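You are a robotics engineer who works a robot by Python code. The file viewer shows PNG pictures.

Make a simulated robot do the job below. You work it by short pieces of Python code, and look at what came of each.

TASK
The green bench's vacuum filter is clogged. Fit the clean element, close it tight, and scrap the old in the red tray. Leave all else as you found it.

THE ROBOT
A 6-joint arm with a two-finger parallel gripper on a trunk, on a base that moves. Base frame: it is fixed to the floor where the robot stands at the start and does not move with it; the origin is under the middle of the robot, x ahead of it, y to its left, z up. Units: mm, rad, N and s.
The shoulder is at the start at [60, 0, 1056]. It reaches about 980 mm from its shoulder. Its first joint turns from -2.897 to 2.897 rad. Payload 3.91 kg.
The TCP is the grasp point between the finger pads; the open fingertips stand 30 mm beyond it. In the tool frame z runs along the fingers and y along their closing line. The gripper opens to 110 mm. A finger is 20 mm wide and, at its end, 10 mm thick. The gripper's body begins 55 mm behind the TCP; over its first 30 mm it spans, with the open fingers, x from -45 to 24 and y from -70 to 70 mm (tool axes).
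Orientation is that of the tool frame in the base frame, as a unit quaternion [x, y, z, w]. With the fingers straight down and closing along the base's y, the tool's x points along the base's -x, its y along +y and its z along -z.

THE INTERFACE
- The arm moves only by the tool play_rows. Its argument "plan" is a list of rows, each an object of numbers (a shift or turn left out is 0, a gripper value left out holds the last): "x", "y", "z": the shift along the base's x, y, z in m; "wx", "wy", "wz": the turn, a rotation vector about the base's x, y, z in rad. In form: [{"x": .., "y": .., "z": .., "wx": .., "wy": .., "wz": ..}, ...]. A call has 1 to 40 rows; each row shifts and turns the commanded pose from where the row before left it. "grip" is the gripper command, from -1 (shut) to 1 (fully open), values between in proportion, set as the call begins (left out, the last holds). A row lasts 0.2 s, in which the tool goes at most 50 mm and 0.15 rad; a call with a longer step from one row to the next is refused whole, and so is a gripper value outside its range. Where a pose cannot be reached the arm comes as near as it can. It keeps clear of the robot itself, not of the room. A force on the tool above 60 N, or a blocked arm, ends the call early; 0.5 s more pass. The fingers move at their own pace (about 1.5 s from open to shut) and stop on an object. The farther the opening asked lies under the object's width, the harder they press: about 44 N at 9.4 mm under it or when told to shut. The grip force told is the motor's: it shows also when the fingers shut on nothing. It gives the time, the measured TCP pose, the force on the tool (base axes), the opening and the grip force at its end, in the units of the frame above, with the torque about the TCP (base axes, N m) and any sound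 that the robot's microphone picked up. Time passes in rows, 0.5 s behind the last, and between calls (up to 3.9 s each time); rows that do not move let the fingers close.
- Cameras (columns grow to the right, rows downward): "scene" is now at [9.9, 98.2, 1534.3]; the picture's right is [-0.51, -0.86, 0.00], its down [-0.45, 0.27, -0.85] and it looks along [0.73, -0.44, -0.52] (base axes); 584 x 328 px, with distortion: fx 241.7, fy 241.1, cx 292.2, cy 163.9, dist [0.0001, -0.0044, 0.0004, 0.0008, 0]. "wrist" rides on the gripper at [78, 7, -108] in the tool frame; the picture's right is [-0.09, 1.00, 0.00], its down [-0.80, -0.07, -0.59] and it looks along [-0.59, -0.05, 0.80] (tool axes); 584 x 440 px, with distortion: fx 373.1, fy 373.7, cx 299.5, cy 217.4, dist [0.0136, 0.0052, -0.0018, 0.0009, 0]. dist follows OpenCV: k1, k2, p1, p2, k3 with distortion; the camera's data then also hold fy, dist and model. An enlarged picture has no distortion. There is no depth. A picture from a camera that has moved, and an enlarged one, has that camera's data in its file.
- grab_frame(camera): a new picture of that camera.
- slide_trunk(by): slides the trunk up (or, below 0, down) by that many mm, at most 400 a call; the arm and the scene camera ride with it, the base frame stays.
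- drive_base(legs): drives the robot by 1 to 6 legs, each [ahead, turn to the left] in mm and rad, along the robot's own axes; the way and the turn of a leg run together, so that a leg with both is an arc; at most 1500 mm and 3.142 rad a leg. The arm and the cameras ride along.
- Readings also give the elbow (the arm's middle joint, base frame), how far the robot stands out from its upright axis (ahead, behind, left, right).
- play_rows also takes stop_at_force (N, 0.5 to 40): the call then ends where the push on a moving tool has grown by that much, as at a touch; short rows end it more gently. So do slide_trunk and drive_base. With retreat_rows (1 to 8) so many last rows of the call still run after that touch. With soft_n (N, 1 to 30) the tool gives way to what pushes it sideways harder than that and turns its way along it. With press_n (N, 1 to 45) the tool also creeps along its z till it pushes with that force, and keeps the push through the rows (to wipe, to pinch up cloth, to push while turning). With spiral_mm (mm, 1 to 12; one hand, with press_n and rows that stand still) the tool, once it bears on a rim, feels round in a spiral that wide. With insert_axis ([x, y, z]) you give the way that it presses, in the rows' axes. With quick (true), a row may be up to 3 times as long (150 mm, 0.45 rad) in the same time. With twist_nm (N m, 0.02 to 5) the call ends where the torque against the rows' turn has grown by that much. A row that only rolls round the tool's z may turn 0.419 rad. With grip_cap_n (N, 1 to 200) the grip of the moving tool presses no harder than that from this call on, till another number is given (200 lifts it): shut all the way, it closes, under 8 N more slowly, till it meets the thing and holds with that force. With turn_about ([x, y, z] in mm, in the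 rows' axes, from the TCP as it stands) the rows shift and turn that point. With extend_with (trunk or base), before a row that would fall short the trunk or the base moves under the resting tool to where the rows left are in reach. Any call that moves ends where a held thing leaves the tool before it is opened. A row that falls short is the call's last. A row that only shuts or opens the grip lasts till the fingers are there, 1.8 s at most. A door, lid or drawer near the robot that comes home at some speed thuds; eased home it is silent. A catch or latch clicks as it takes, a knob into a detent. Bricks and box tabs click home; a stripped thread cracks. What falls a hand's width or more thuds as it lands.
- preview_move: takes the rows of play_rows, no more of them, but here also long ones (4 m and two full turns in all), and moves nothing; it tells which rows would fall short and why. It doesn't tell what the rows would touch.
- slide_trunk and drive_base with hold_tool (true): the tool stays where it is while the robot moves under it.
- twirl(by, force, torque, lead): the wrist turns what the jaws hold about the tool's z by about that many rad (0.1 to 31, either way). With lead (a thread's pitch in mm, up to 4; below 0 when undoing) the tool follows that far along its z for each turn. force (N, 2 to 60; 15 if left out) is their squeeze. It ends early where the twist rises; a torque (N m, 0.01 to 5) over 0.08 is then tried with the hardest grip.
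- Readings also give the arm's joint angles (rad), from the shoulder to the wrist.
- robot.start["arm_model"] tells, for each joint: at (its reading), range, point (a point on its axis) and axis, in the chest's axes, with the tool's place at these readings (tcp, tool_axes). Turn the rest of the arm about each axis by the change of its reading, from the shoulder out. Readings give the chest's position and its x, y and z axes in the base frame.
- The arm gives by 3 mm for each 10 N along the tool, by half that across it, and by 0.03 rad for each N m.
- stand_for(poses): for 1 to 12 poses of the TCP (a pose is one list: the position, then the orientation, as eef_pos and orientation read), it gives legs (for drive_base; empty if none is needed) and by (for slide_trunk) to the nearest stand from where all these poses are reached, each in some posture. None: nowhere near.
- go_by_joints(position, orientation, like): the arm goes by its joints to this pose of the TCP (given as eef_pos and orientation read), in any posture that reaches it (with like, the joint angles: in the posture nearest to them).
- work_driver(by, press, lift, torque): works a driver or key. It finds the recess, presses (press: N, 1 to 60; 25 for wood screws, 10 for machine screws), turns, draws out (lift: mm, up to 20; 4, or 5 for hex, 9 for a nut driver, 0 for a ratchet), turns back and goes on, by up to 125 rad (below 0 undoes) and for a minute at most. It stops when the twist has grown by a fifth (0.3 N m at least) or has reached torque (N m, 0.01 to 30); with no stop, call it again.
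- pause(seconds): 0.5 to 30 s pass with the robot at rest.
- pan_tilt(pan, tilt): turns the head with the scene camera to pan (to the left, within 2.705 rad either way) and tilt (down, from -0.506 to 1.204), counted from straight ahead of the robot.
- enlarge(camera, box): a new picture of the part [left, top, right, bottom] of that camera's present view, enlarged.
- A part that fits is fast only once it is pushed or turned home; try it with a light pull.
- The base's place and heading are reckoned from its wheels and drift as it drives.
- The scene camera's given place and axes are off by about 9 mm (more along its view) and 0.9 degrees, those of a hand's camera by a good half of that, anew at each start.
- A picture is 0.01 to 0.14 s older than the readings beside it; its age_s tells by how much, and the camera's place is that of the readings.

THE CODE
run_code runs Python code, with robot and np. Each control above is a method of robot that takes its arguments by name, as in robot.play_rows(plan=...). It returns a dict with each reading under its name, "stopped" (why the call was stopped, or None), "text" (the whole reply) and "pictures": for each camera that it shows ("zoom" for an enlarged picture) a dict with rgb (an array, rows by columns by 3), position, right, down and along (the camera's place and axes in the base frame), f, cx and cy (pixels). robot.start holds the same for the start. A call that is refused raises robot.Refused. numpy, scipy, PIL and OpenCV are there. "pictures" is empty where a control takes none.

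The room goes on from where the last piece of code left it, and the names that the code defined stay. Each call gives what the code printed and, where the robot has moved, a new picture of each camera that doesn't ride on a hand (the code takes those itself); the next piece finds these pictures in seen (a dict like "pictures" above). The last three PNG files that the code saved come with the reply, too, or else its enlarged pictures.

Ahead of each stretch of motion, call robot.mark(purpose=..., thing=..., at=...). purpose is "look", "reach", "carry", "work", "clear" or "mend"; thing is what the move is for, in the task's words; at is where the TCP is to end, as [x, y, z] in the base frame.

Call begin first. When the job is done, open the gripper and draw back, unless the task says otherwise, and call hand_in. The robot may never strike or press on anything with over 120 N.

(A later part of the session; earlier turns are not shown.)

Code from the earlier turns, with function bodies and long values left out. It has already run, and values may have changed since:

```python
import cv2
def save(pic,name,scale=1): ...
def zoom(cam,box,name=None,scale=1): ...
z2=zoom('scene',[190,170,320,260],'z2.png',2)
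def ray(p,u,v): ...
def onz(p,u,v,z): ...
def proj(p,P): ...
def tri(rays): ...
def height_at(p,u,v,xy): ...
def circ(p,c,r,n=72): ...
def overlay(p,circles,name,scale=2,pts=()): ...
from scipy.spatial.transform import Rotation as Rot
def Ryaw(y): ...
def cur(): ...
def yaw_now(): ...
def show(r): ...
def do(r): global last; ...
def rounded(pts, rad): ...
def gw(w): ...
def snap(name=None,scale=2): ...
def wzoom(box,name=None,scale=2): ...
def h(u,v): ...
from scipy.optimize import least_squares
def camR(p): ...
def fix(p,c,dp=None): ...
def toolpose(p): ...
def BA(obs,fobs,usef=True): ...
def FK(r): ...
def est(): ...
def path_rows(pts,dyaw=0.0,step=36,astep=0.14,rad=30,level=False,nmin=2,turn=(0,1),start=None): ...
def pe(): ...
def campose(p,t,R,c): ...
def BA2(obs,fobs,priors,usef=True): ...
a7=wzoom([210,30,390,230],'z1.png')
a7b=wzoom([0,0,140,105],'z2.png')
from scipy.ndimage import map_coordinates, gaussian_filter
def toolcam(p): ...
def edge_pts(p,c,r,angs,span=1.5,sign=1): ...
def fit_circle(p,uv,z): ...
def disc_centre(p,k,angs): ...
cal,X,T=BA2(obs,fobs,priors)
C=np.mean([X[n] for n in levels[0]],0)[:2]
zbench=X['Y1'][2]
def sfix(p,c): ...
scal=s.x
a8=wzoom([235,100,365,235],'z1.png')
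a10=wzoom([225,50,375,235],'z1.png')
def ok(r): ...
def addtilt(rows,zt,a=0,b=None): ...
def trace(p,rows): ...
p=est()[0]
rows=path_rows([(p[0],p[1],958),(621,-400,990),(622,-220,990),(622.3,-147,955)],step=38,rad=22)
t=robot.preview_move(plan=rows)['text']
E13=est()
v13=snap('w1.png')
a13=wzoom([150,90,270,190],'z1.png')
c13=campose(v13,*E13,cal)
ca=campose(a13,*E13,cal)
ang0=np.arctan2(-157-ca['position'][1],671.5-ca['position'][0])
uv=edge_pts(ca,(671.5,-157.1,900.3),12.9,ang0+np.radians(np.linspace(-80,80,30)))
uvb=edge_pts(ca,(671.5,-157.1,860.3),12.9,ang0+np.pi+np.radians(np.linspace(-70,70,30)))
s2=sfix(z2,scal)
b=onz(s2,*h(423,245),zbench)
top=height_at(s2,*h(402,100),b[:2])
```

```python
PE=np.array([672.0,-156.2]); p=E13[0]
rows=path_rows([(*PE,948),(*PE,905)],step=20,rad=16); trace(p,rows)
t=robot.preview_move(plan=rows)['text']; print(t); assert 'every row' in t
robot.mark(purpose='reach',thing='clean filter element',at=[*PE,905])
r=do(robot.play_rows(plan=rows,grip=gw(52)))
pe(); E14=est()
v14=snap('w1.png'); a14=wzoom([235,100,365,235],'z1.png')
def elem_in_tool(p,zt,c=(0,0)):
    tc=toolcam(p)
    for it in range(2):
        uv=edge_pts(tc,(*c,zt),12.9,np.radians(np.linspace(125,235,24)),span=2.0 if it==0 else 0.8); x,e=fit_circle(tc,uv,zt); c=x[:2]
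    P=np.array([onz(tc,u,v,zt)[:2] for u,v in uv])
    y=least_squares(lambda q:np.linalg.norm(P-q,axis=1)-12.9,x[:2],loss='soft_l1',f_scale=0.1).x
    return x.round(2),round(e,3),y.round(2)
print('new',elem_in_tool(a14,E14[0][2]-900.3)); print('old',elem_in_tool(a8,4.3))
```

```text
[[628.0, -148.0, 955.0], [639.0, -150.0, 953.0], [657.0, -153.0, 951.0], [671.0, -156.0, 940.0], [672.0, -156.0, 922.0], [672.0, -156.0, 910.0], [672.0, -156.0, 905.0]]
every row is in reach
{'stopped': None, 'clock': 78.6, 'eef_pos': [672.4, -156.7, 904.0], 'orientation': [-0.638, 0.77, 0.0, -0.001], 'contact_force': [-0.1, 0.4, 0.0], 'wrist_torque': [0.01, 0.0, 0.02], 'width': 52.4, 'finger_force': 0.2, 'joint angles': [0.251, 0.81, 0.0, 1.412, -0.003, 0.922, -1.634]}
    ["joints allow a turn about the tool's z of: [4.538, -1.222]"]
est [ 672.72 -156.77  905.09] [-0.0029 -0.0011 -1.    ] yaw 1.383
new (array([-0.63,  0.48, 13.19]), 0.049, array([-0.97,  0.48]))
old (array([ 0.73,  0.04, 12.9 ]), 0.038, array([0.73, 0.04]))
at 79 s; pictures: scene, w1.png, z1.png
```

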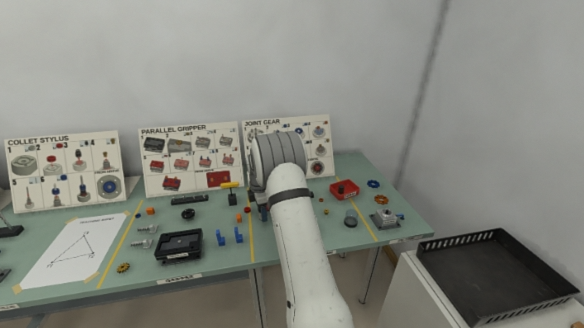

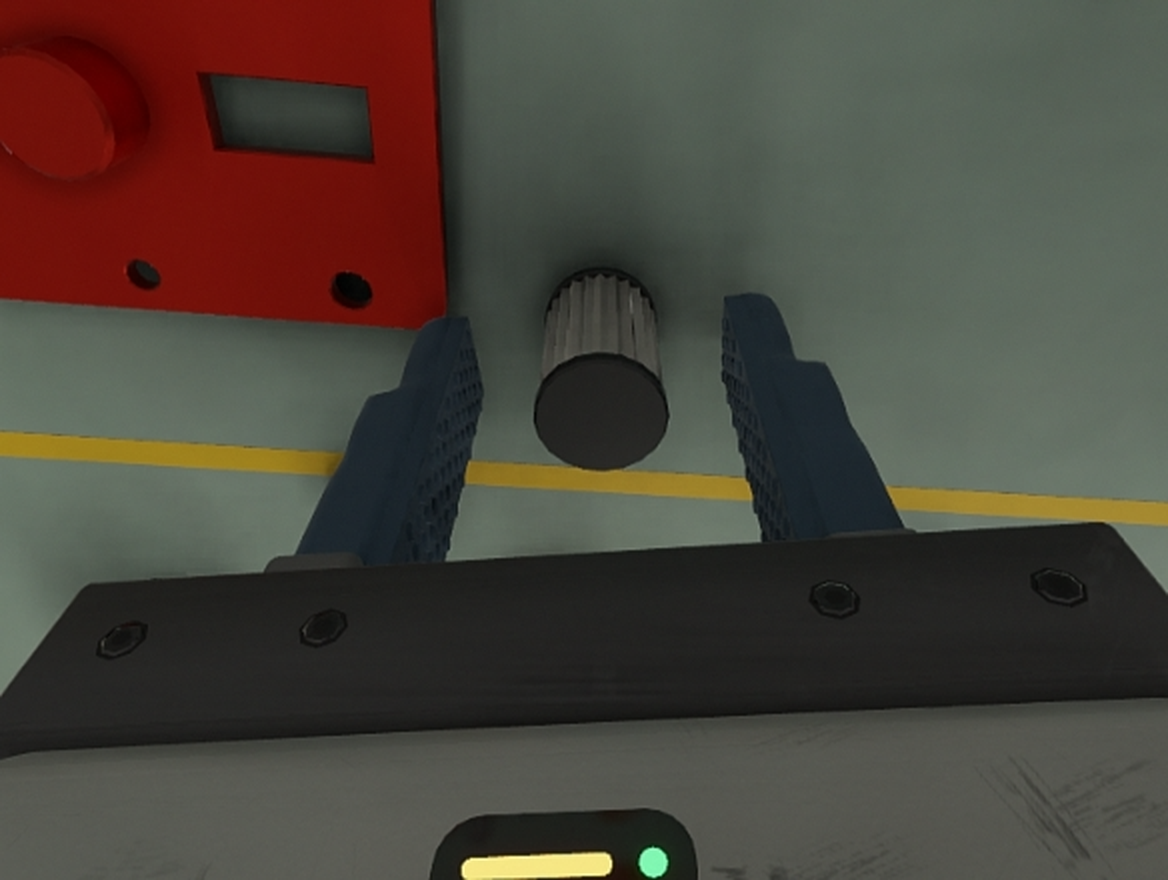

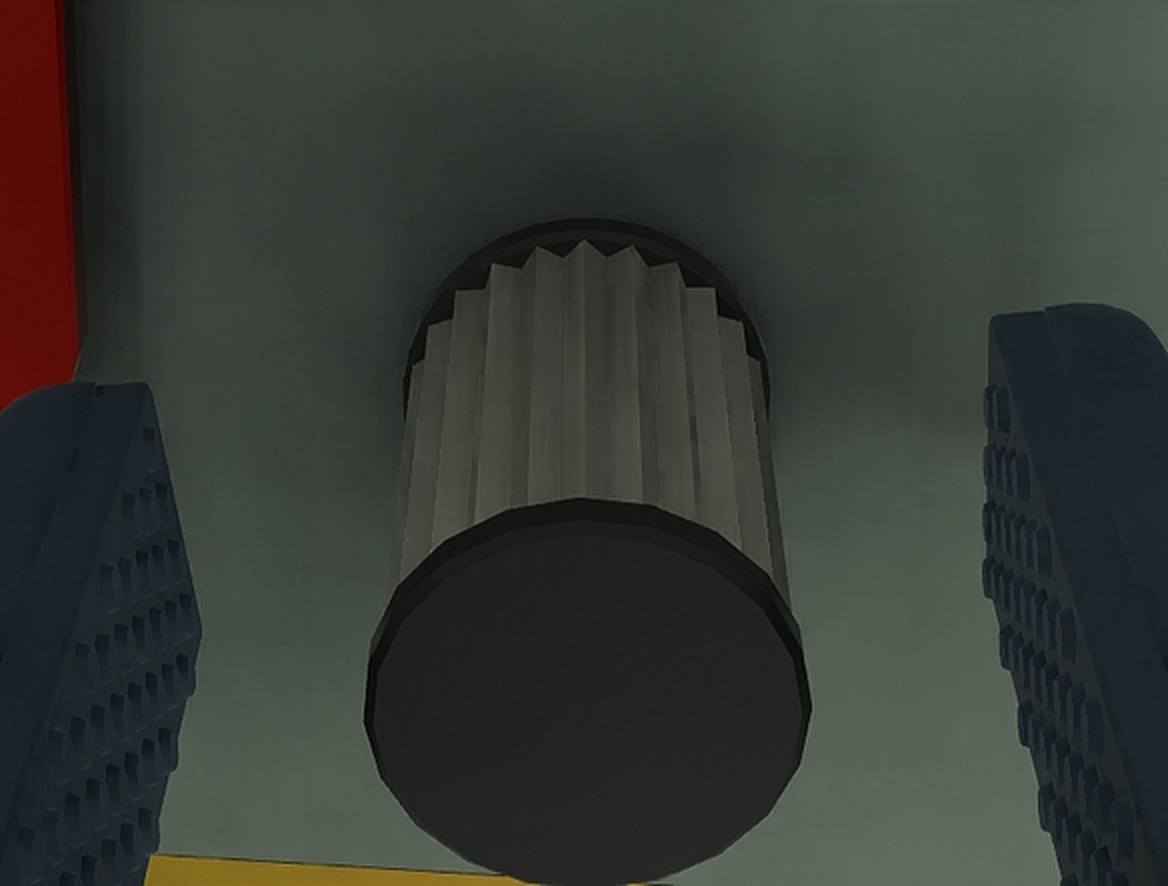

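```python
r=do(robot.play_rows(plan=[dict(x=-0.0004,y=0.0008)]+[{}]*6,grip=-1,grip_cap_n=28))
a15=wzoom([230,105,370,245],'z2.png'); E15=est(); print('in hand',elem_in_tool(a15,4.3))
assert 22<r['width']<27
p=E15[0]
rows=path_rows([(p[0],p[1],985),(610,-250,1022),(470,-461,1015),(*C,990),(*C,969)],step=38,rad=40); trace(p,rows)
addtilt(rows,(-0.0015,-0.0005),3,-2)
t=robot.preview_move(plan=rows)['text']; print(t); assert 'every row' in t
robot.mark(purpose='carry',thing='clean filter element',at=[*C,945])
r=do(robot.play_rows(plan=rows))
pe(); E16=est()
v16=snap(); a16=wzoom([230,105,370,245]); a16a=wzoom([215,10,395,190],'z1.png'); a16b=wzoom([0,0,160,120],'z3.png')
print('in hand',elem_in_tool(a16,4.3))
```

```text
{'stopped': None, 'clock': 81.1, 'eef_pos': [672.4, -156.8, 905.5], 'orientation': [-0.638, 0.77, 0.001, -0.002], 'contact_force': [-0.6, -0.8, -0.3], 'wrist_torque': [-0.02, 0.01, 0.01], 'width': 24.7, 'finger_force': 25.0, 'joint angles': [0.248, 0.81, 0.0, 1.415, -0.003, 0.92, -1.63]}
    ['mean force: [0.05, -0.06, -0.14]', "joints allow a turn about the tool's z of: [4.538, -1.222]"]
in hand (array([ 0.53, -0.07, 12.97]), 0.049, array([ 0.44, -0.07]))
[[673.0, -156.0, 915.0], [673.0, -156.0, 936.0], [670.0, -160.0, 969.0], [656.0, -180.0, 994.0], [638.0, -209.0, 1006.0], [618.0, -237.0, 1016.0], [599.0, -267.0, 1021.0], [579.0, -297.0, 1020.0], [559.0, -327.0, 1019.0], [539.0, -357.0, 1018.0], [519.0, -387.0, 1017.0], [499.0, -417.0, 1016.0], [480.0, -447.0, 1015.0], [460.0, -476.0, 1010.0], [440.0, -505.0, 1002.0], [422.0, -532.0, 992.0], [413.0, -545.0, 978.0], [412.0, -547.0, 969.0]]
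every row is in reach
{'stopped': None, 'clock': 85.2, 'eef_pos': [408.8, -547.7, 971.9], 'orientation': [-0.638, 0.77, 0.001, -0.002], 'contact_force': [-0.2, -0.5, 0.1], 'wrist_torque': [0.05, 0.02, 0.03], 'width': 24.7, 'finger_force': 25.0, 'joint angles': [1.002, 0.766, 0.0, 1.299, -0.005, 1.077, -2.382]}
    ["joints allow a turn about the tool's z of: [5.411, -0.524]"]
est [ 409.26 -546.66  971.42] [-0.0041 -0.002  -1.    ] yaw 1.38
in hand (array([ 0.59, -0.09, 13.01]), 0.047, array([ 0.46, -0.09]))
at 85 s; pictures: scene, z2.png, z1.png, z3.png
```

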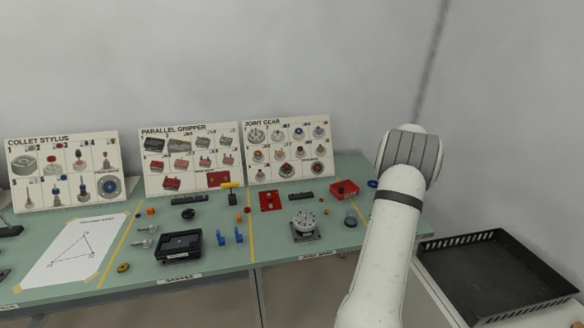

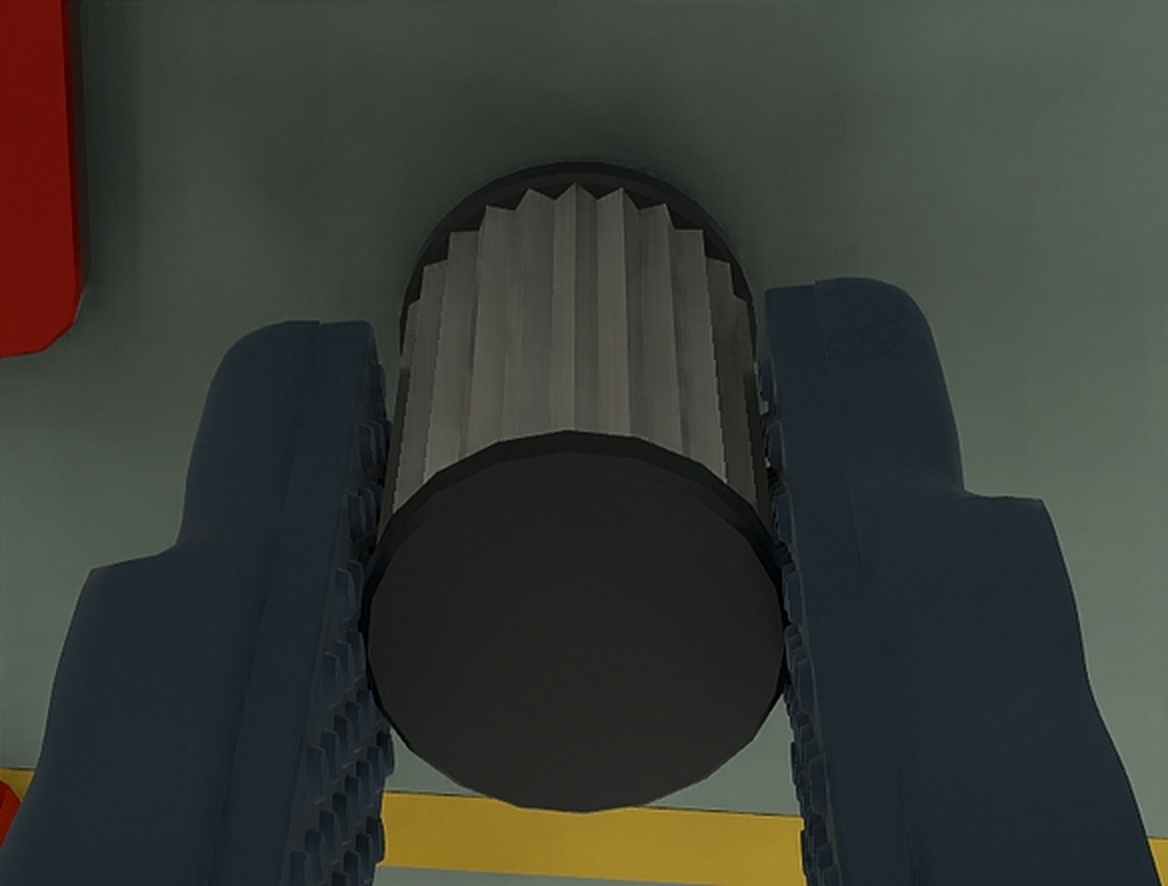

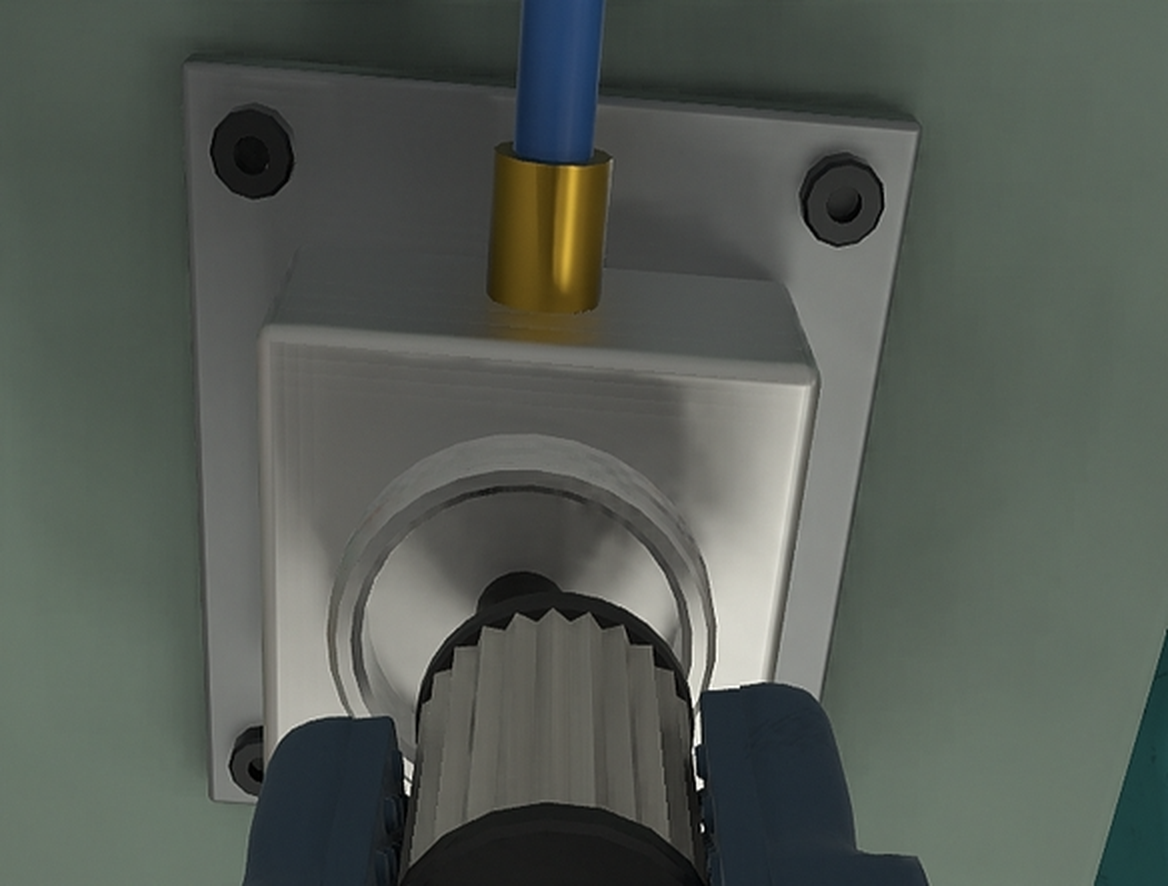

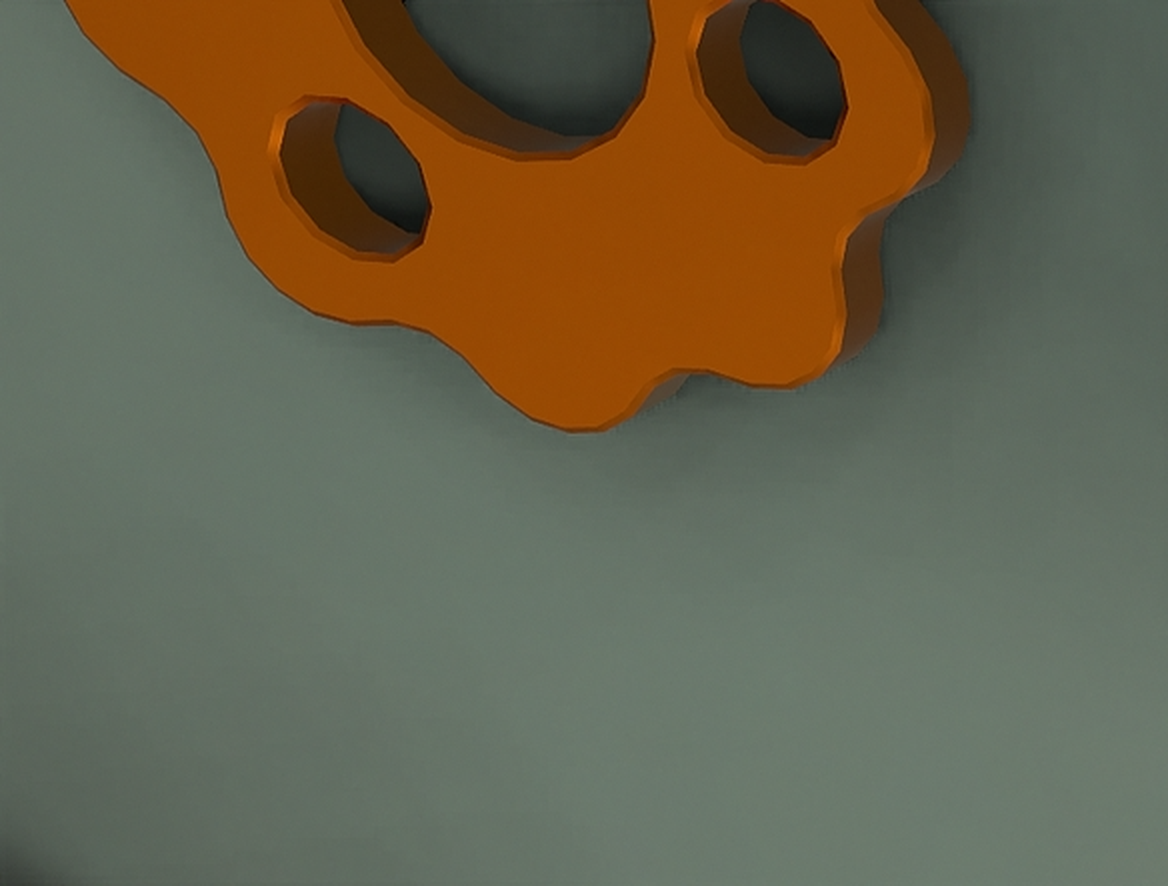

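```python
def ortho(cp,P,half,res=0.1):
    g=cp['rgb'].astype(float).mean(2); s=np.arange(-half,half+1e-6,res); xx,yy=np.meshgrid(s,s)
    q=np.stack([xx+P[0],yy+P[1],np.full_like(xx,P[2])],-1)-cp['position']
    z=q@cp['along']; u=cp['cx']+cp['f']*(q@cp['right'])/z; v=cp['cy']+cp['f']*(q@cp['down'])/z
    o=map_coordinates(g,[v,u],order=1,mode='nearest')
    return (gaussian_filter(o,1.5)-gaussian_filter(o,10)).astype(np.float32)
r7=campose(a7,*T[4],cal); r7b=campose(a7b,*T[4],cal)
LM={'sBR':(r7,X['sBR'],5.5),'sFR':(r7,X['sFR'],5.5),'H3':(r7b,X['H3'],7),
    'neck':(r7,onz(r7,*h(575,411),908.5),3.0),'bBR':(r7,onz(r7,*h(318,268),899.5),2.5),'bFR':(r7,onz(r7,*h(856,311),899.5),2.5)}
def locate(names=('sBR','sFR','H3','bBR','bFR'),verbose=True):
    t0,Rr=est(); full=campose(robot.grab_frame(camera='wrist')['pictures']['wrist'],t0,Rr,cal); ob=[]
    for n in names:
        ref,P,half=LM[n]; u,v=proj(full,P)
        l=int(np.clip(u-55,0,584-110)); tt=int(np.clip(v-42,0,440-84))
        z=wzoom([l,tt,l+110,tt+84]); cp=campose(z,t0,Rr,cal)
        m=cv2.matchTemplate(ortho(cp,P,half+3.5),ortho(ref,P,half),cv2.TM_CCOEFF_NORMED); _,mx,_,loc=cv2.minMaxLoc(m)
        d=(np.array(loc)-35)*0.1
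        if verbose: print('  ',n,d.round(2),round(mx,2))
        if mx>0.5: ob.append((z,P,proj(cp,P+np.r_[d,0])))
    def res(x):
        t=t0+x[:3]; R=Rot.from_rotvec(x[3:])*Rr
        return np.r_[x[:3]/0.7,x[3:]/0.0015,np.ravel([(proj(campose(z,t,R,cal),P)-uv)/1.2 for z,P,uv in ob])]
    s=least_squares(res,np.zeros(6),x_scale='jac'); t=t0+s.x[:3]; R=Rot.from_rotvec(s.x[3:])*Rr
    print('located',t.round(2),R.apply([0,0,1]).round(4),'est',t0.round(2),'cost',round(2*s.cost,1)); return t,R
t16,R16=locate()
def bottom_in_tool(p,zb_,c=(0,0)):
    tc=toolcam(p)
    for it in range(2):
        uv=edge_pts(tc,(*c,zb_),12.8,np.radians(np.linspace(-70,70,30)),span=1.5 if it==0 else 0.7)
        P=np.array([onz(tc,u,v,zb_)[:2] for u,v in uv]); s=least_squares(lambda q:np.linalg.norm(P-q,axis=1)-12.8,c,loss='cauchy',f_scale=0.1); c=s.x
    return c.round(2),float(np.median(np.abs(s.fun)).round(3))
print('bottom new',bottom_in_tool(a16,44.3),bottom_in_tool(a15,44.3),'old',bottom_in_tool(a10,44.3), elem_in_tool(a10,4.3))
bt=bottom_in_tool(a16,44.3)[0]
print('element bottom',t16+R16.apply([*bt,44.3]),'top',t16+R16.apply([0.46,-0.09,4.3]),'axis',C)
```

```text
sBR [ 0.2 -0.2] 0.98
   sFR [ 0.2 -0.1] 0.93
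   H3 [ 0.2 -0.3] 0.96
   bBR [ 0.  -0.1] 0.95
   bFR [ 0.2 -0.1] 0.92
located [ 409.14 -546.57  971.43] [-0.0048 -0.0015 -1.    ] est [ 409.26 -546.66  971.42] cost 3.5
bottom new (array([ 0.87, -0.08]), 0.044) (array([ 0.86, -0.07]), 0.034) old (array([1.12, 0.06]), 0.026) (array([ 0.62,  0.08, 12.79]), 0.042, array([0.74, 0.08]))
element bottom [ 408.84690657 -547.5028022   927.12836805] top [ 409.12540279 -547.04353926  967.12686449] axis [ 412.41940869 -546.82440719]
at 85 s; pictures: 148_zoom.png, 149_zoom.png, 150_zoom.png
```

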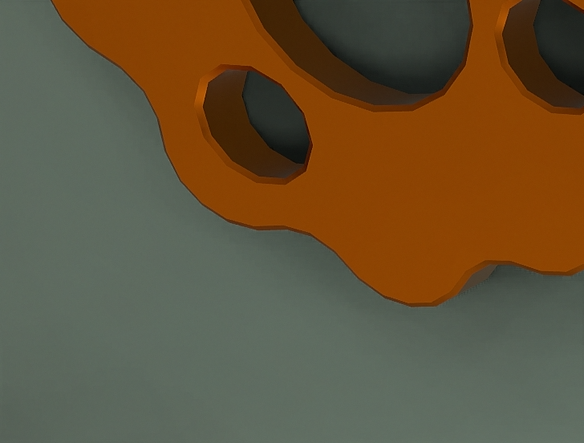

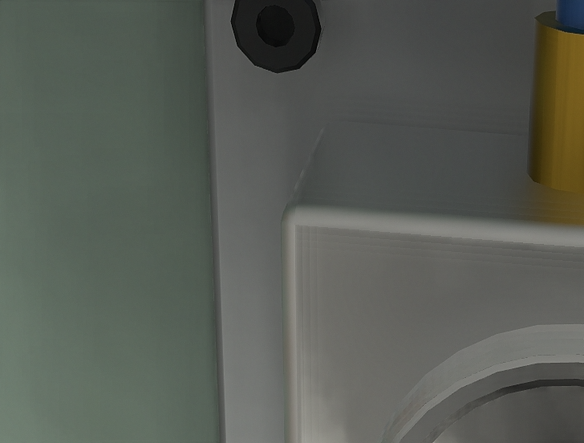

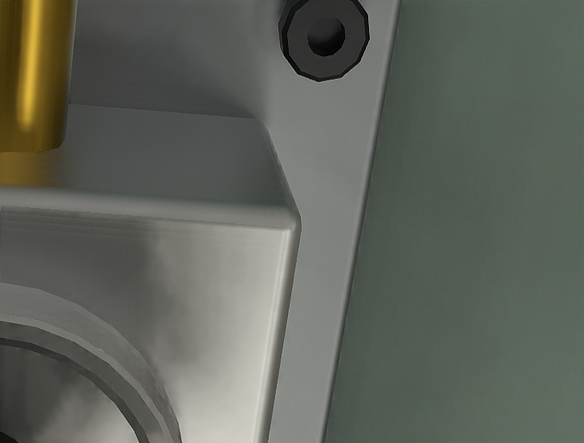

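```python
tgt=np.array([412.5,-546.35])
d=(np.r_[tgt,965.5]-t16)/1000
rows=[dict(x=d[0]*a,y=d[1]*a,z=d[2]*b) for a,b in ((0.6,0.3),(0.4,0.4),(0,0.3))]
addtilt(rows,(-0.004,-0.001),0,2)
r=do(robot.play_rows(plan=rows))
t17,R17=locate()
print('element bottom',t17+R17.apply([0.46,-0.09,44.3]))
a17=wzoom([225,50,375,235],'z1.png')
```

```text
{'stopped': None, 'clock': 86.3, 'eef_pos': [412.3, -547.7, 964.6], 'orientation': [-0.638, 0.77, -0.002, 0.003], 'contact_force': [0.1, -0.7, -0.2], 'wrist_torque': [0.01, 0.0, -0.01], 'width': 24.7, 'finger_force': 25.3, 'joint angles': [1.0, 0.778, 0.0, 1.295, 0.009, 1.065, -2.389]}
    ["joints allow a turn about the tool's z of: [5.411, -0.524]"]
   sBR [0. 0.] 0.98
   sFR [-0.1  0.1] 0.94
   H3 [ 0.  -0.1] 0.96
   bBR [-0.2  0. ] 0.96
   bFR [0.  0.1] 0.9
located [ 413.02 -546.99  964.62] [ 0.0072  0.0016 -1.    ] est [ 412.94 -546.96  964.7 ] cost 3.2
element bottom [ 413.34449906 -547.3833545   920.31566339]
at 86 s; pictures: scene, z1.png
```

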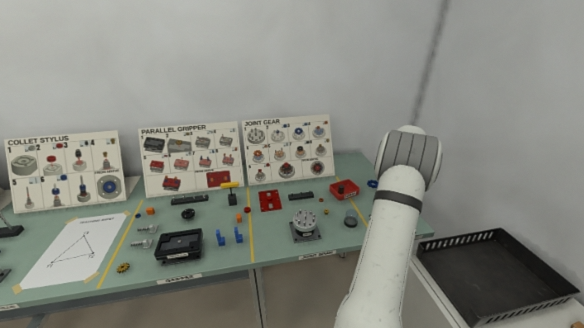

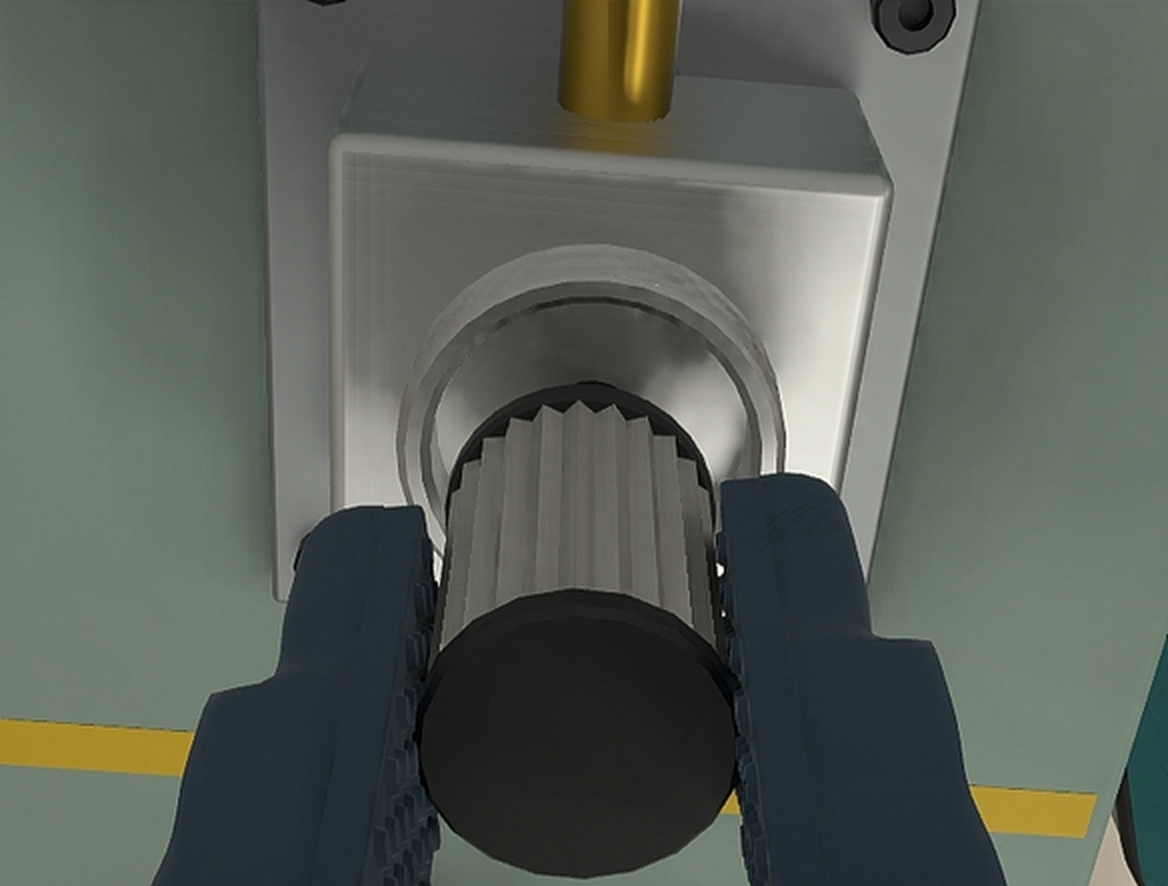

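```python
robot.mark(purpose='work',thing='clean filter element (press onto the spigot)',at=[412.5,-546.4,945])
rows=[dict(x=-0.0006,y=0.0004,z=-0.001,wy=0.003),dict(z=-0.002),dict(z=-0.002)]+[dict(z=-0.003)]*4+[dict(z=-0.0015)]*6
r=do(robot.play_rows(plan=rows,stop_at_force=12))
t18,R18=locate()
a18=wzoom([235,100,365,235],'z1.png'); a18b=wzoom([230,105,370,245])
print('in hand',elem_in_tool(a18b,4.3))
```

```text
{'stopped': "stopped in row 13: the force on the tool changed by as much as was asked; the commanded pose now lies on the row's line, as far along as the tool got", 'clock': 89.6, 'eef_pos': [413.9, -545.7, 944.6], 'orientation': [-0.638, 0.77, 0.0, -0.001], 'contact_force': [-3.3, 2.7, 3.0], 'wrist_torque': [-0.06, 0.0, -0.05], 'width': 24.7, 'finger_force': 25.0, 'joint angles': [0.998, 0.803, 0.0, 1.307, -0.002, 1.033, -2.379]}
    ["joints allow a turn about the tool's z of: [5.411, -0.524]", 'heard: snap', "stopped in row 13: the force on the tool changed by as much as was asked; the commanded pose now lies on the row's line, as far along as the tool got"]
   sBR [0.5 0.4] 0.98
   sFR [0.7 0.4] 0.96
   H3 [0.3 0.4] 0.98
   bBR [0.4 0.4] 0.96
   bFR [0.7 0.4] 0.92
located [ 412.64 -546.15  944.89] [-0.002  -0.0003 -1.    ] est [ 413.24 -545.62  944.43] cost 3.8
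in hand (array([ 0.56, -0.02, 13.  ]), 0.047, array([ 0.44, -0.02]))
at 90 s; pictures: scene, z1.png
```

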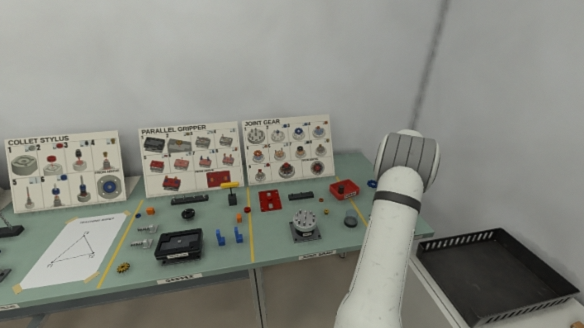

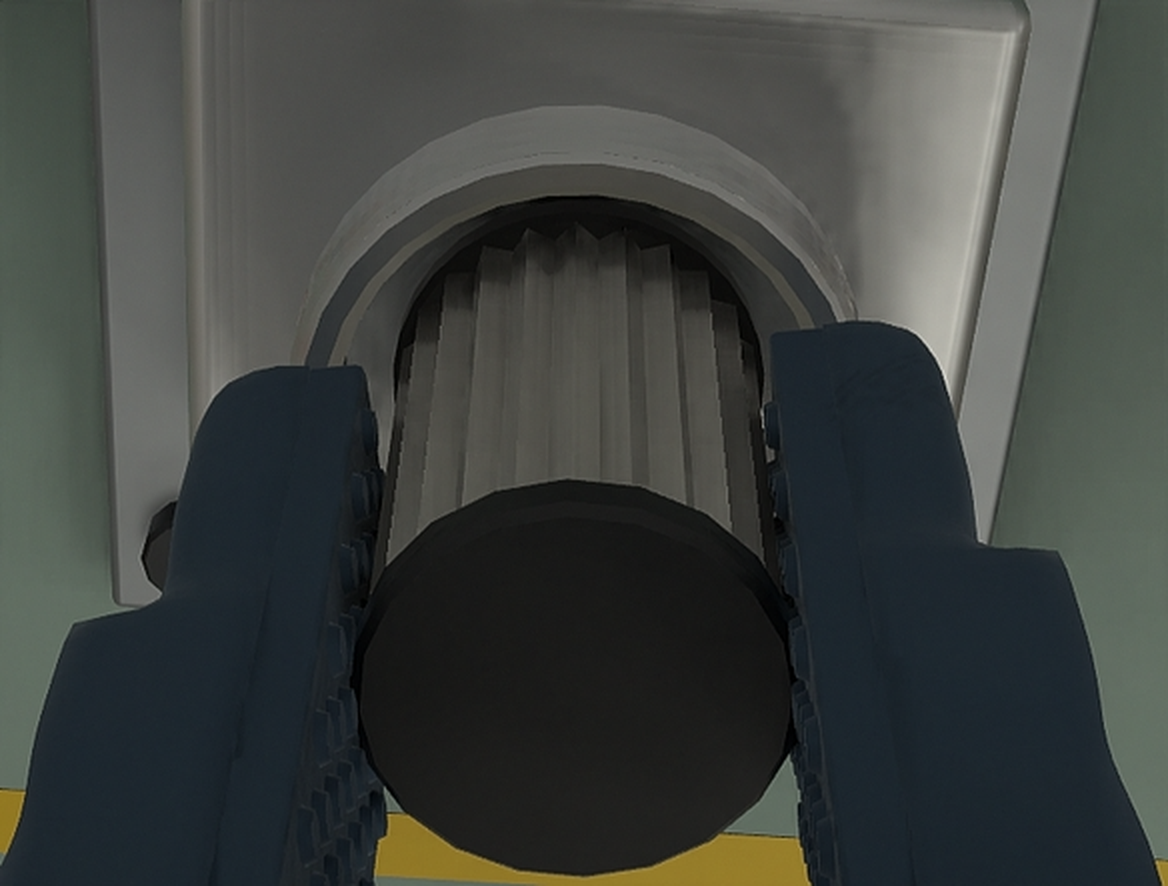

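```python
robot.mark(purpose='work',thing='clean filter element (light pull check)',at=[412.5,-546.2,946])
r=do(robot.play_rows(plan=[dict(x=-0.0004,y=0.0004,z=0.0022),{},{}]))
t19,R19=locate(verbose=False)
a19=wzoom([235,100,365,235],'z1.png')
```

```text
{'stopped': None, 'clock': 90.2, 'eef_pos': [413.9, -545.7, 944.6], 'orientation': [-0.638, 0.77, 0.001, 0.0], 'contact_force': [-0.5, 1.1, -1.4], 'wrist_torque': [-0.14, -0.03, -0.03], 'width': 24.7, 'finger_force': 24.9, 'joint angles': [0.998, 0.801, 0.0, 1.311, -0.002, 1.031, -2.381]}
    ['mean force: [-1.23, 0.26, -1.57]', "joints allow a turn about the tool's z of: [5.411, -0.524]"]
located [ 412.64 -546.19  945.03] [-0.002   0.0009 -1.    ] est [ 413.2  -545.52  944.3 ] cost 4.9
at 90 s; pictures: scene, z1.png
```

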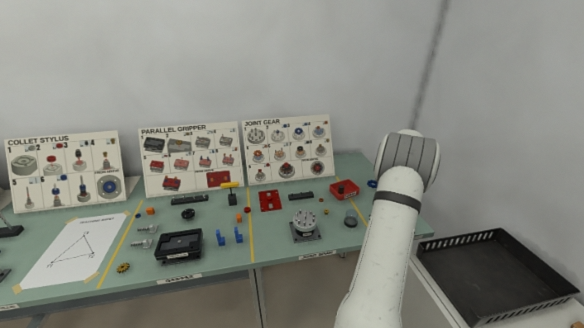

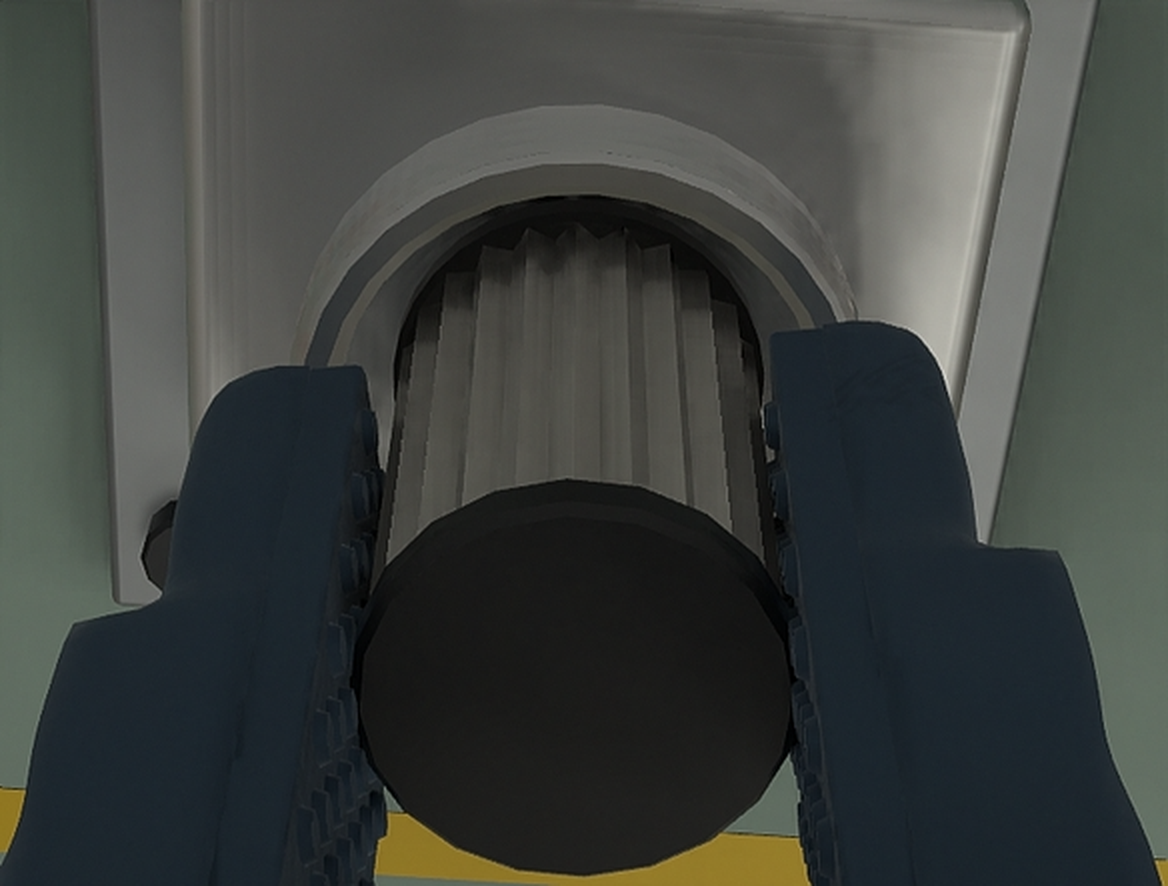

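```python
r=do(robot.play_rows(plan=[dict(z=0.001),{},{}]))
t19,R19=locate(verbose=False)
a19=wzoom([235,100,365,235],'z1.png')
```

```text
{'stopped': None, 'clock': 90.9, 'eef_pos': [413.9, -545.7, 944.6], 'orientation': [-0.638, 0.77, 0.001, 0.0], 'contact_force': [-1.9, 0.2, -5.9], 'wrist_torque': [-0.04, -0.01, -0.02], 'width': 24.7, 'finger_force': 25.4, 'joint angles': [0.998, 0.799, 0.0, 1.311, -0.002, 1.031, -2.382]}
    ['mean force: [-1.03, 1.07, -4.63]', "joints allow a turn about the tool's z of: [5.411, -0.524]"]
located [ 412.62 -546.1   945.  ] [-0.0015 -0.0001 -1.    ] est [ 413.26 -545.61  944.7 ] cost 3.0
at 91 s; pictures: scene, z1.png
```

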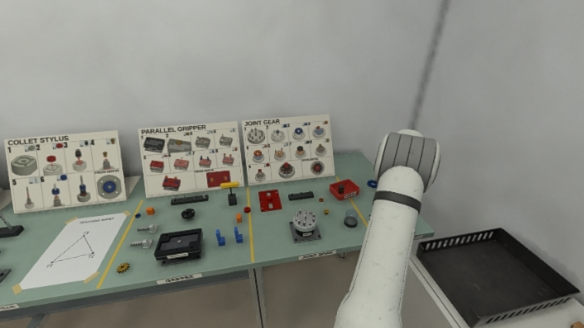

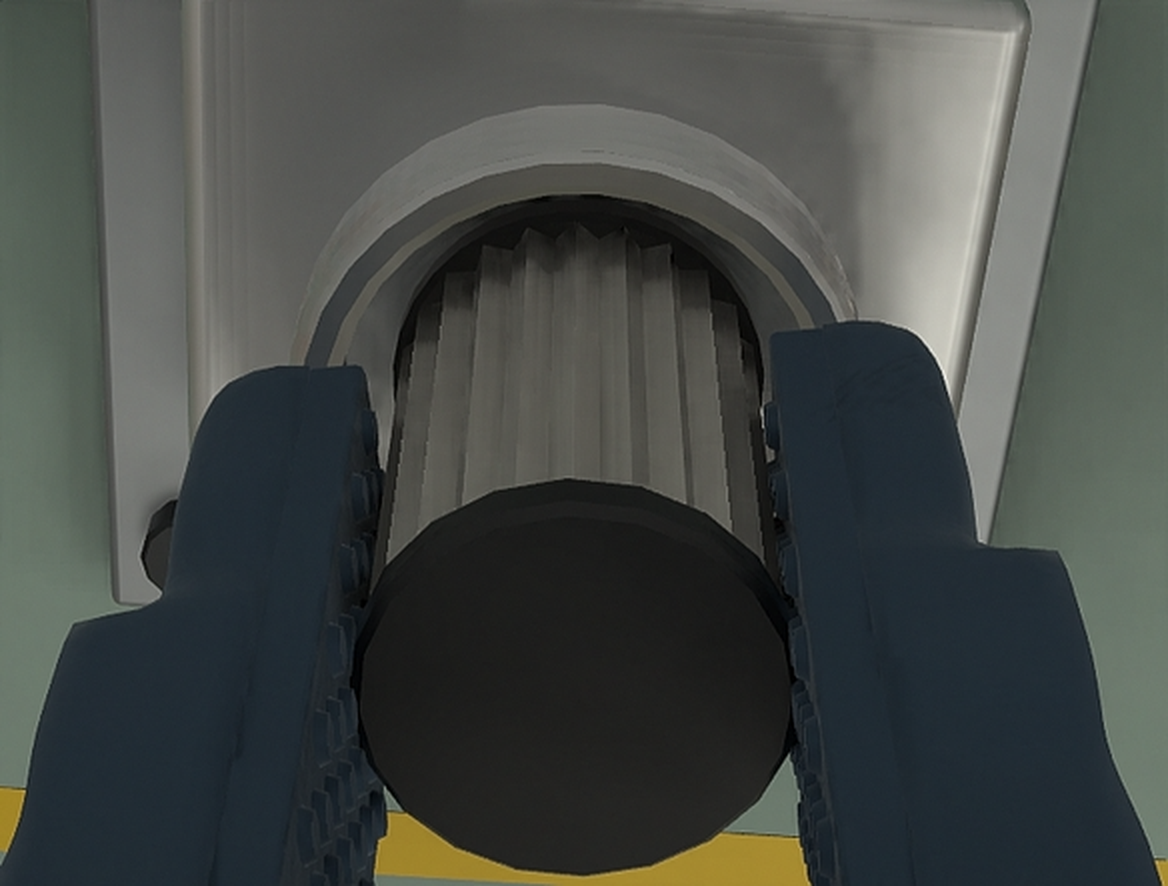

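```python
robot.mark(purpose='clear',thing='clean filter element',at=[412.6,-546.2,990])
r=do(robot.play_rows(plan=[dict(z=-0.001),{}],grip=gw(64)))
PB=np.array([473.8,-430.7]); p=est()[0]
robot.mark(purpose='reach',thing='vacuum filter bowl',at=[*PB,912])
rows=path_rows([(p[0],p[1],1000),(*PB,985),(*PB,960)],step=30,rad=22); trace(p,rows)
t=robot.preview_move(plan=rows)['text']; print(t); assert 'every row' in t and r['width']>30
r=do(robot.play_rows(plan=rows))
pe(); E20=est()
v20=snap('w1.png'); a20=wzoom([215,50,385,200])
overlay(campose(a20,*E20,cal),[((*PB,860.5),25),((*PB,875),25),((*PB,910),22.5)],'z1.png')
zs=zoom('scene',[365,200,405,230],'z2.png',2)
```

```text
{'stopped': None, 'clock': 91.9, 'eef_pos': [413.6, -546.4, 945.0], 'orientation': [-0.638, 0.77, 0.001, 0.0], 'contact_force': [0.3, 0.2, 0.4], 'wrist_torque': [-0.04, -0.01, -0.01], 'width': 63.6, 'finger_force': 0.0, 'joint angles': [0.998, 0.799, 0.0, 1.309, -0.002, 1.033, -2.382]}
    ["joints allow a turn about the tool's z of: [5.411, -0.524]"]
[[414.0, -546.0, 953.0], [414.0, -546.0, 971.0], [417.0, -539.0, 996.0], [431.0, -513.0, 996.0], [444.0, -488.0, 992.0], [458.0, -462.0, 989.0], [470.0, -438.0, 983.0], [474.0, -431.0, 968.0], [474.0, -431.0, 960.0]]
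every row is in reach
{'stopped': None, 'clock': 94.2, 'eef_pos': [472.2, -429.6, 960.1], 'orientation': [-0.638, 0.77, 0.001, 0.0], 'contact_force': [1.3, 0.7, -0.4], 'wrist_torque': [-0.03, -0.02, 0.0], 'width': 63.6, 'finger_force': 0.0, 'joint angles': [0.805, 0.656, 0.0, 1.538, -0.002, 0.949, -2.189]}
    ["joints allow a turn about the tool's z of: [5.061, -0.698]"]
est [ 473.03 -429.46  960.05] [-0.002   0.0008 -1.    ] yaw 1.384
at 94 s; pictures: scene, w1.png, z1.png, z2.png
```

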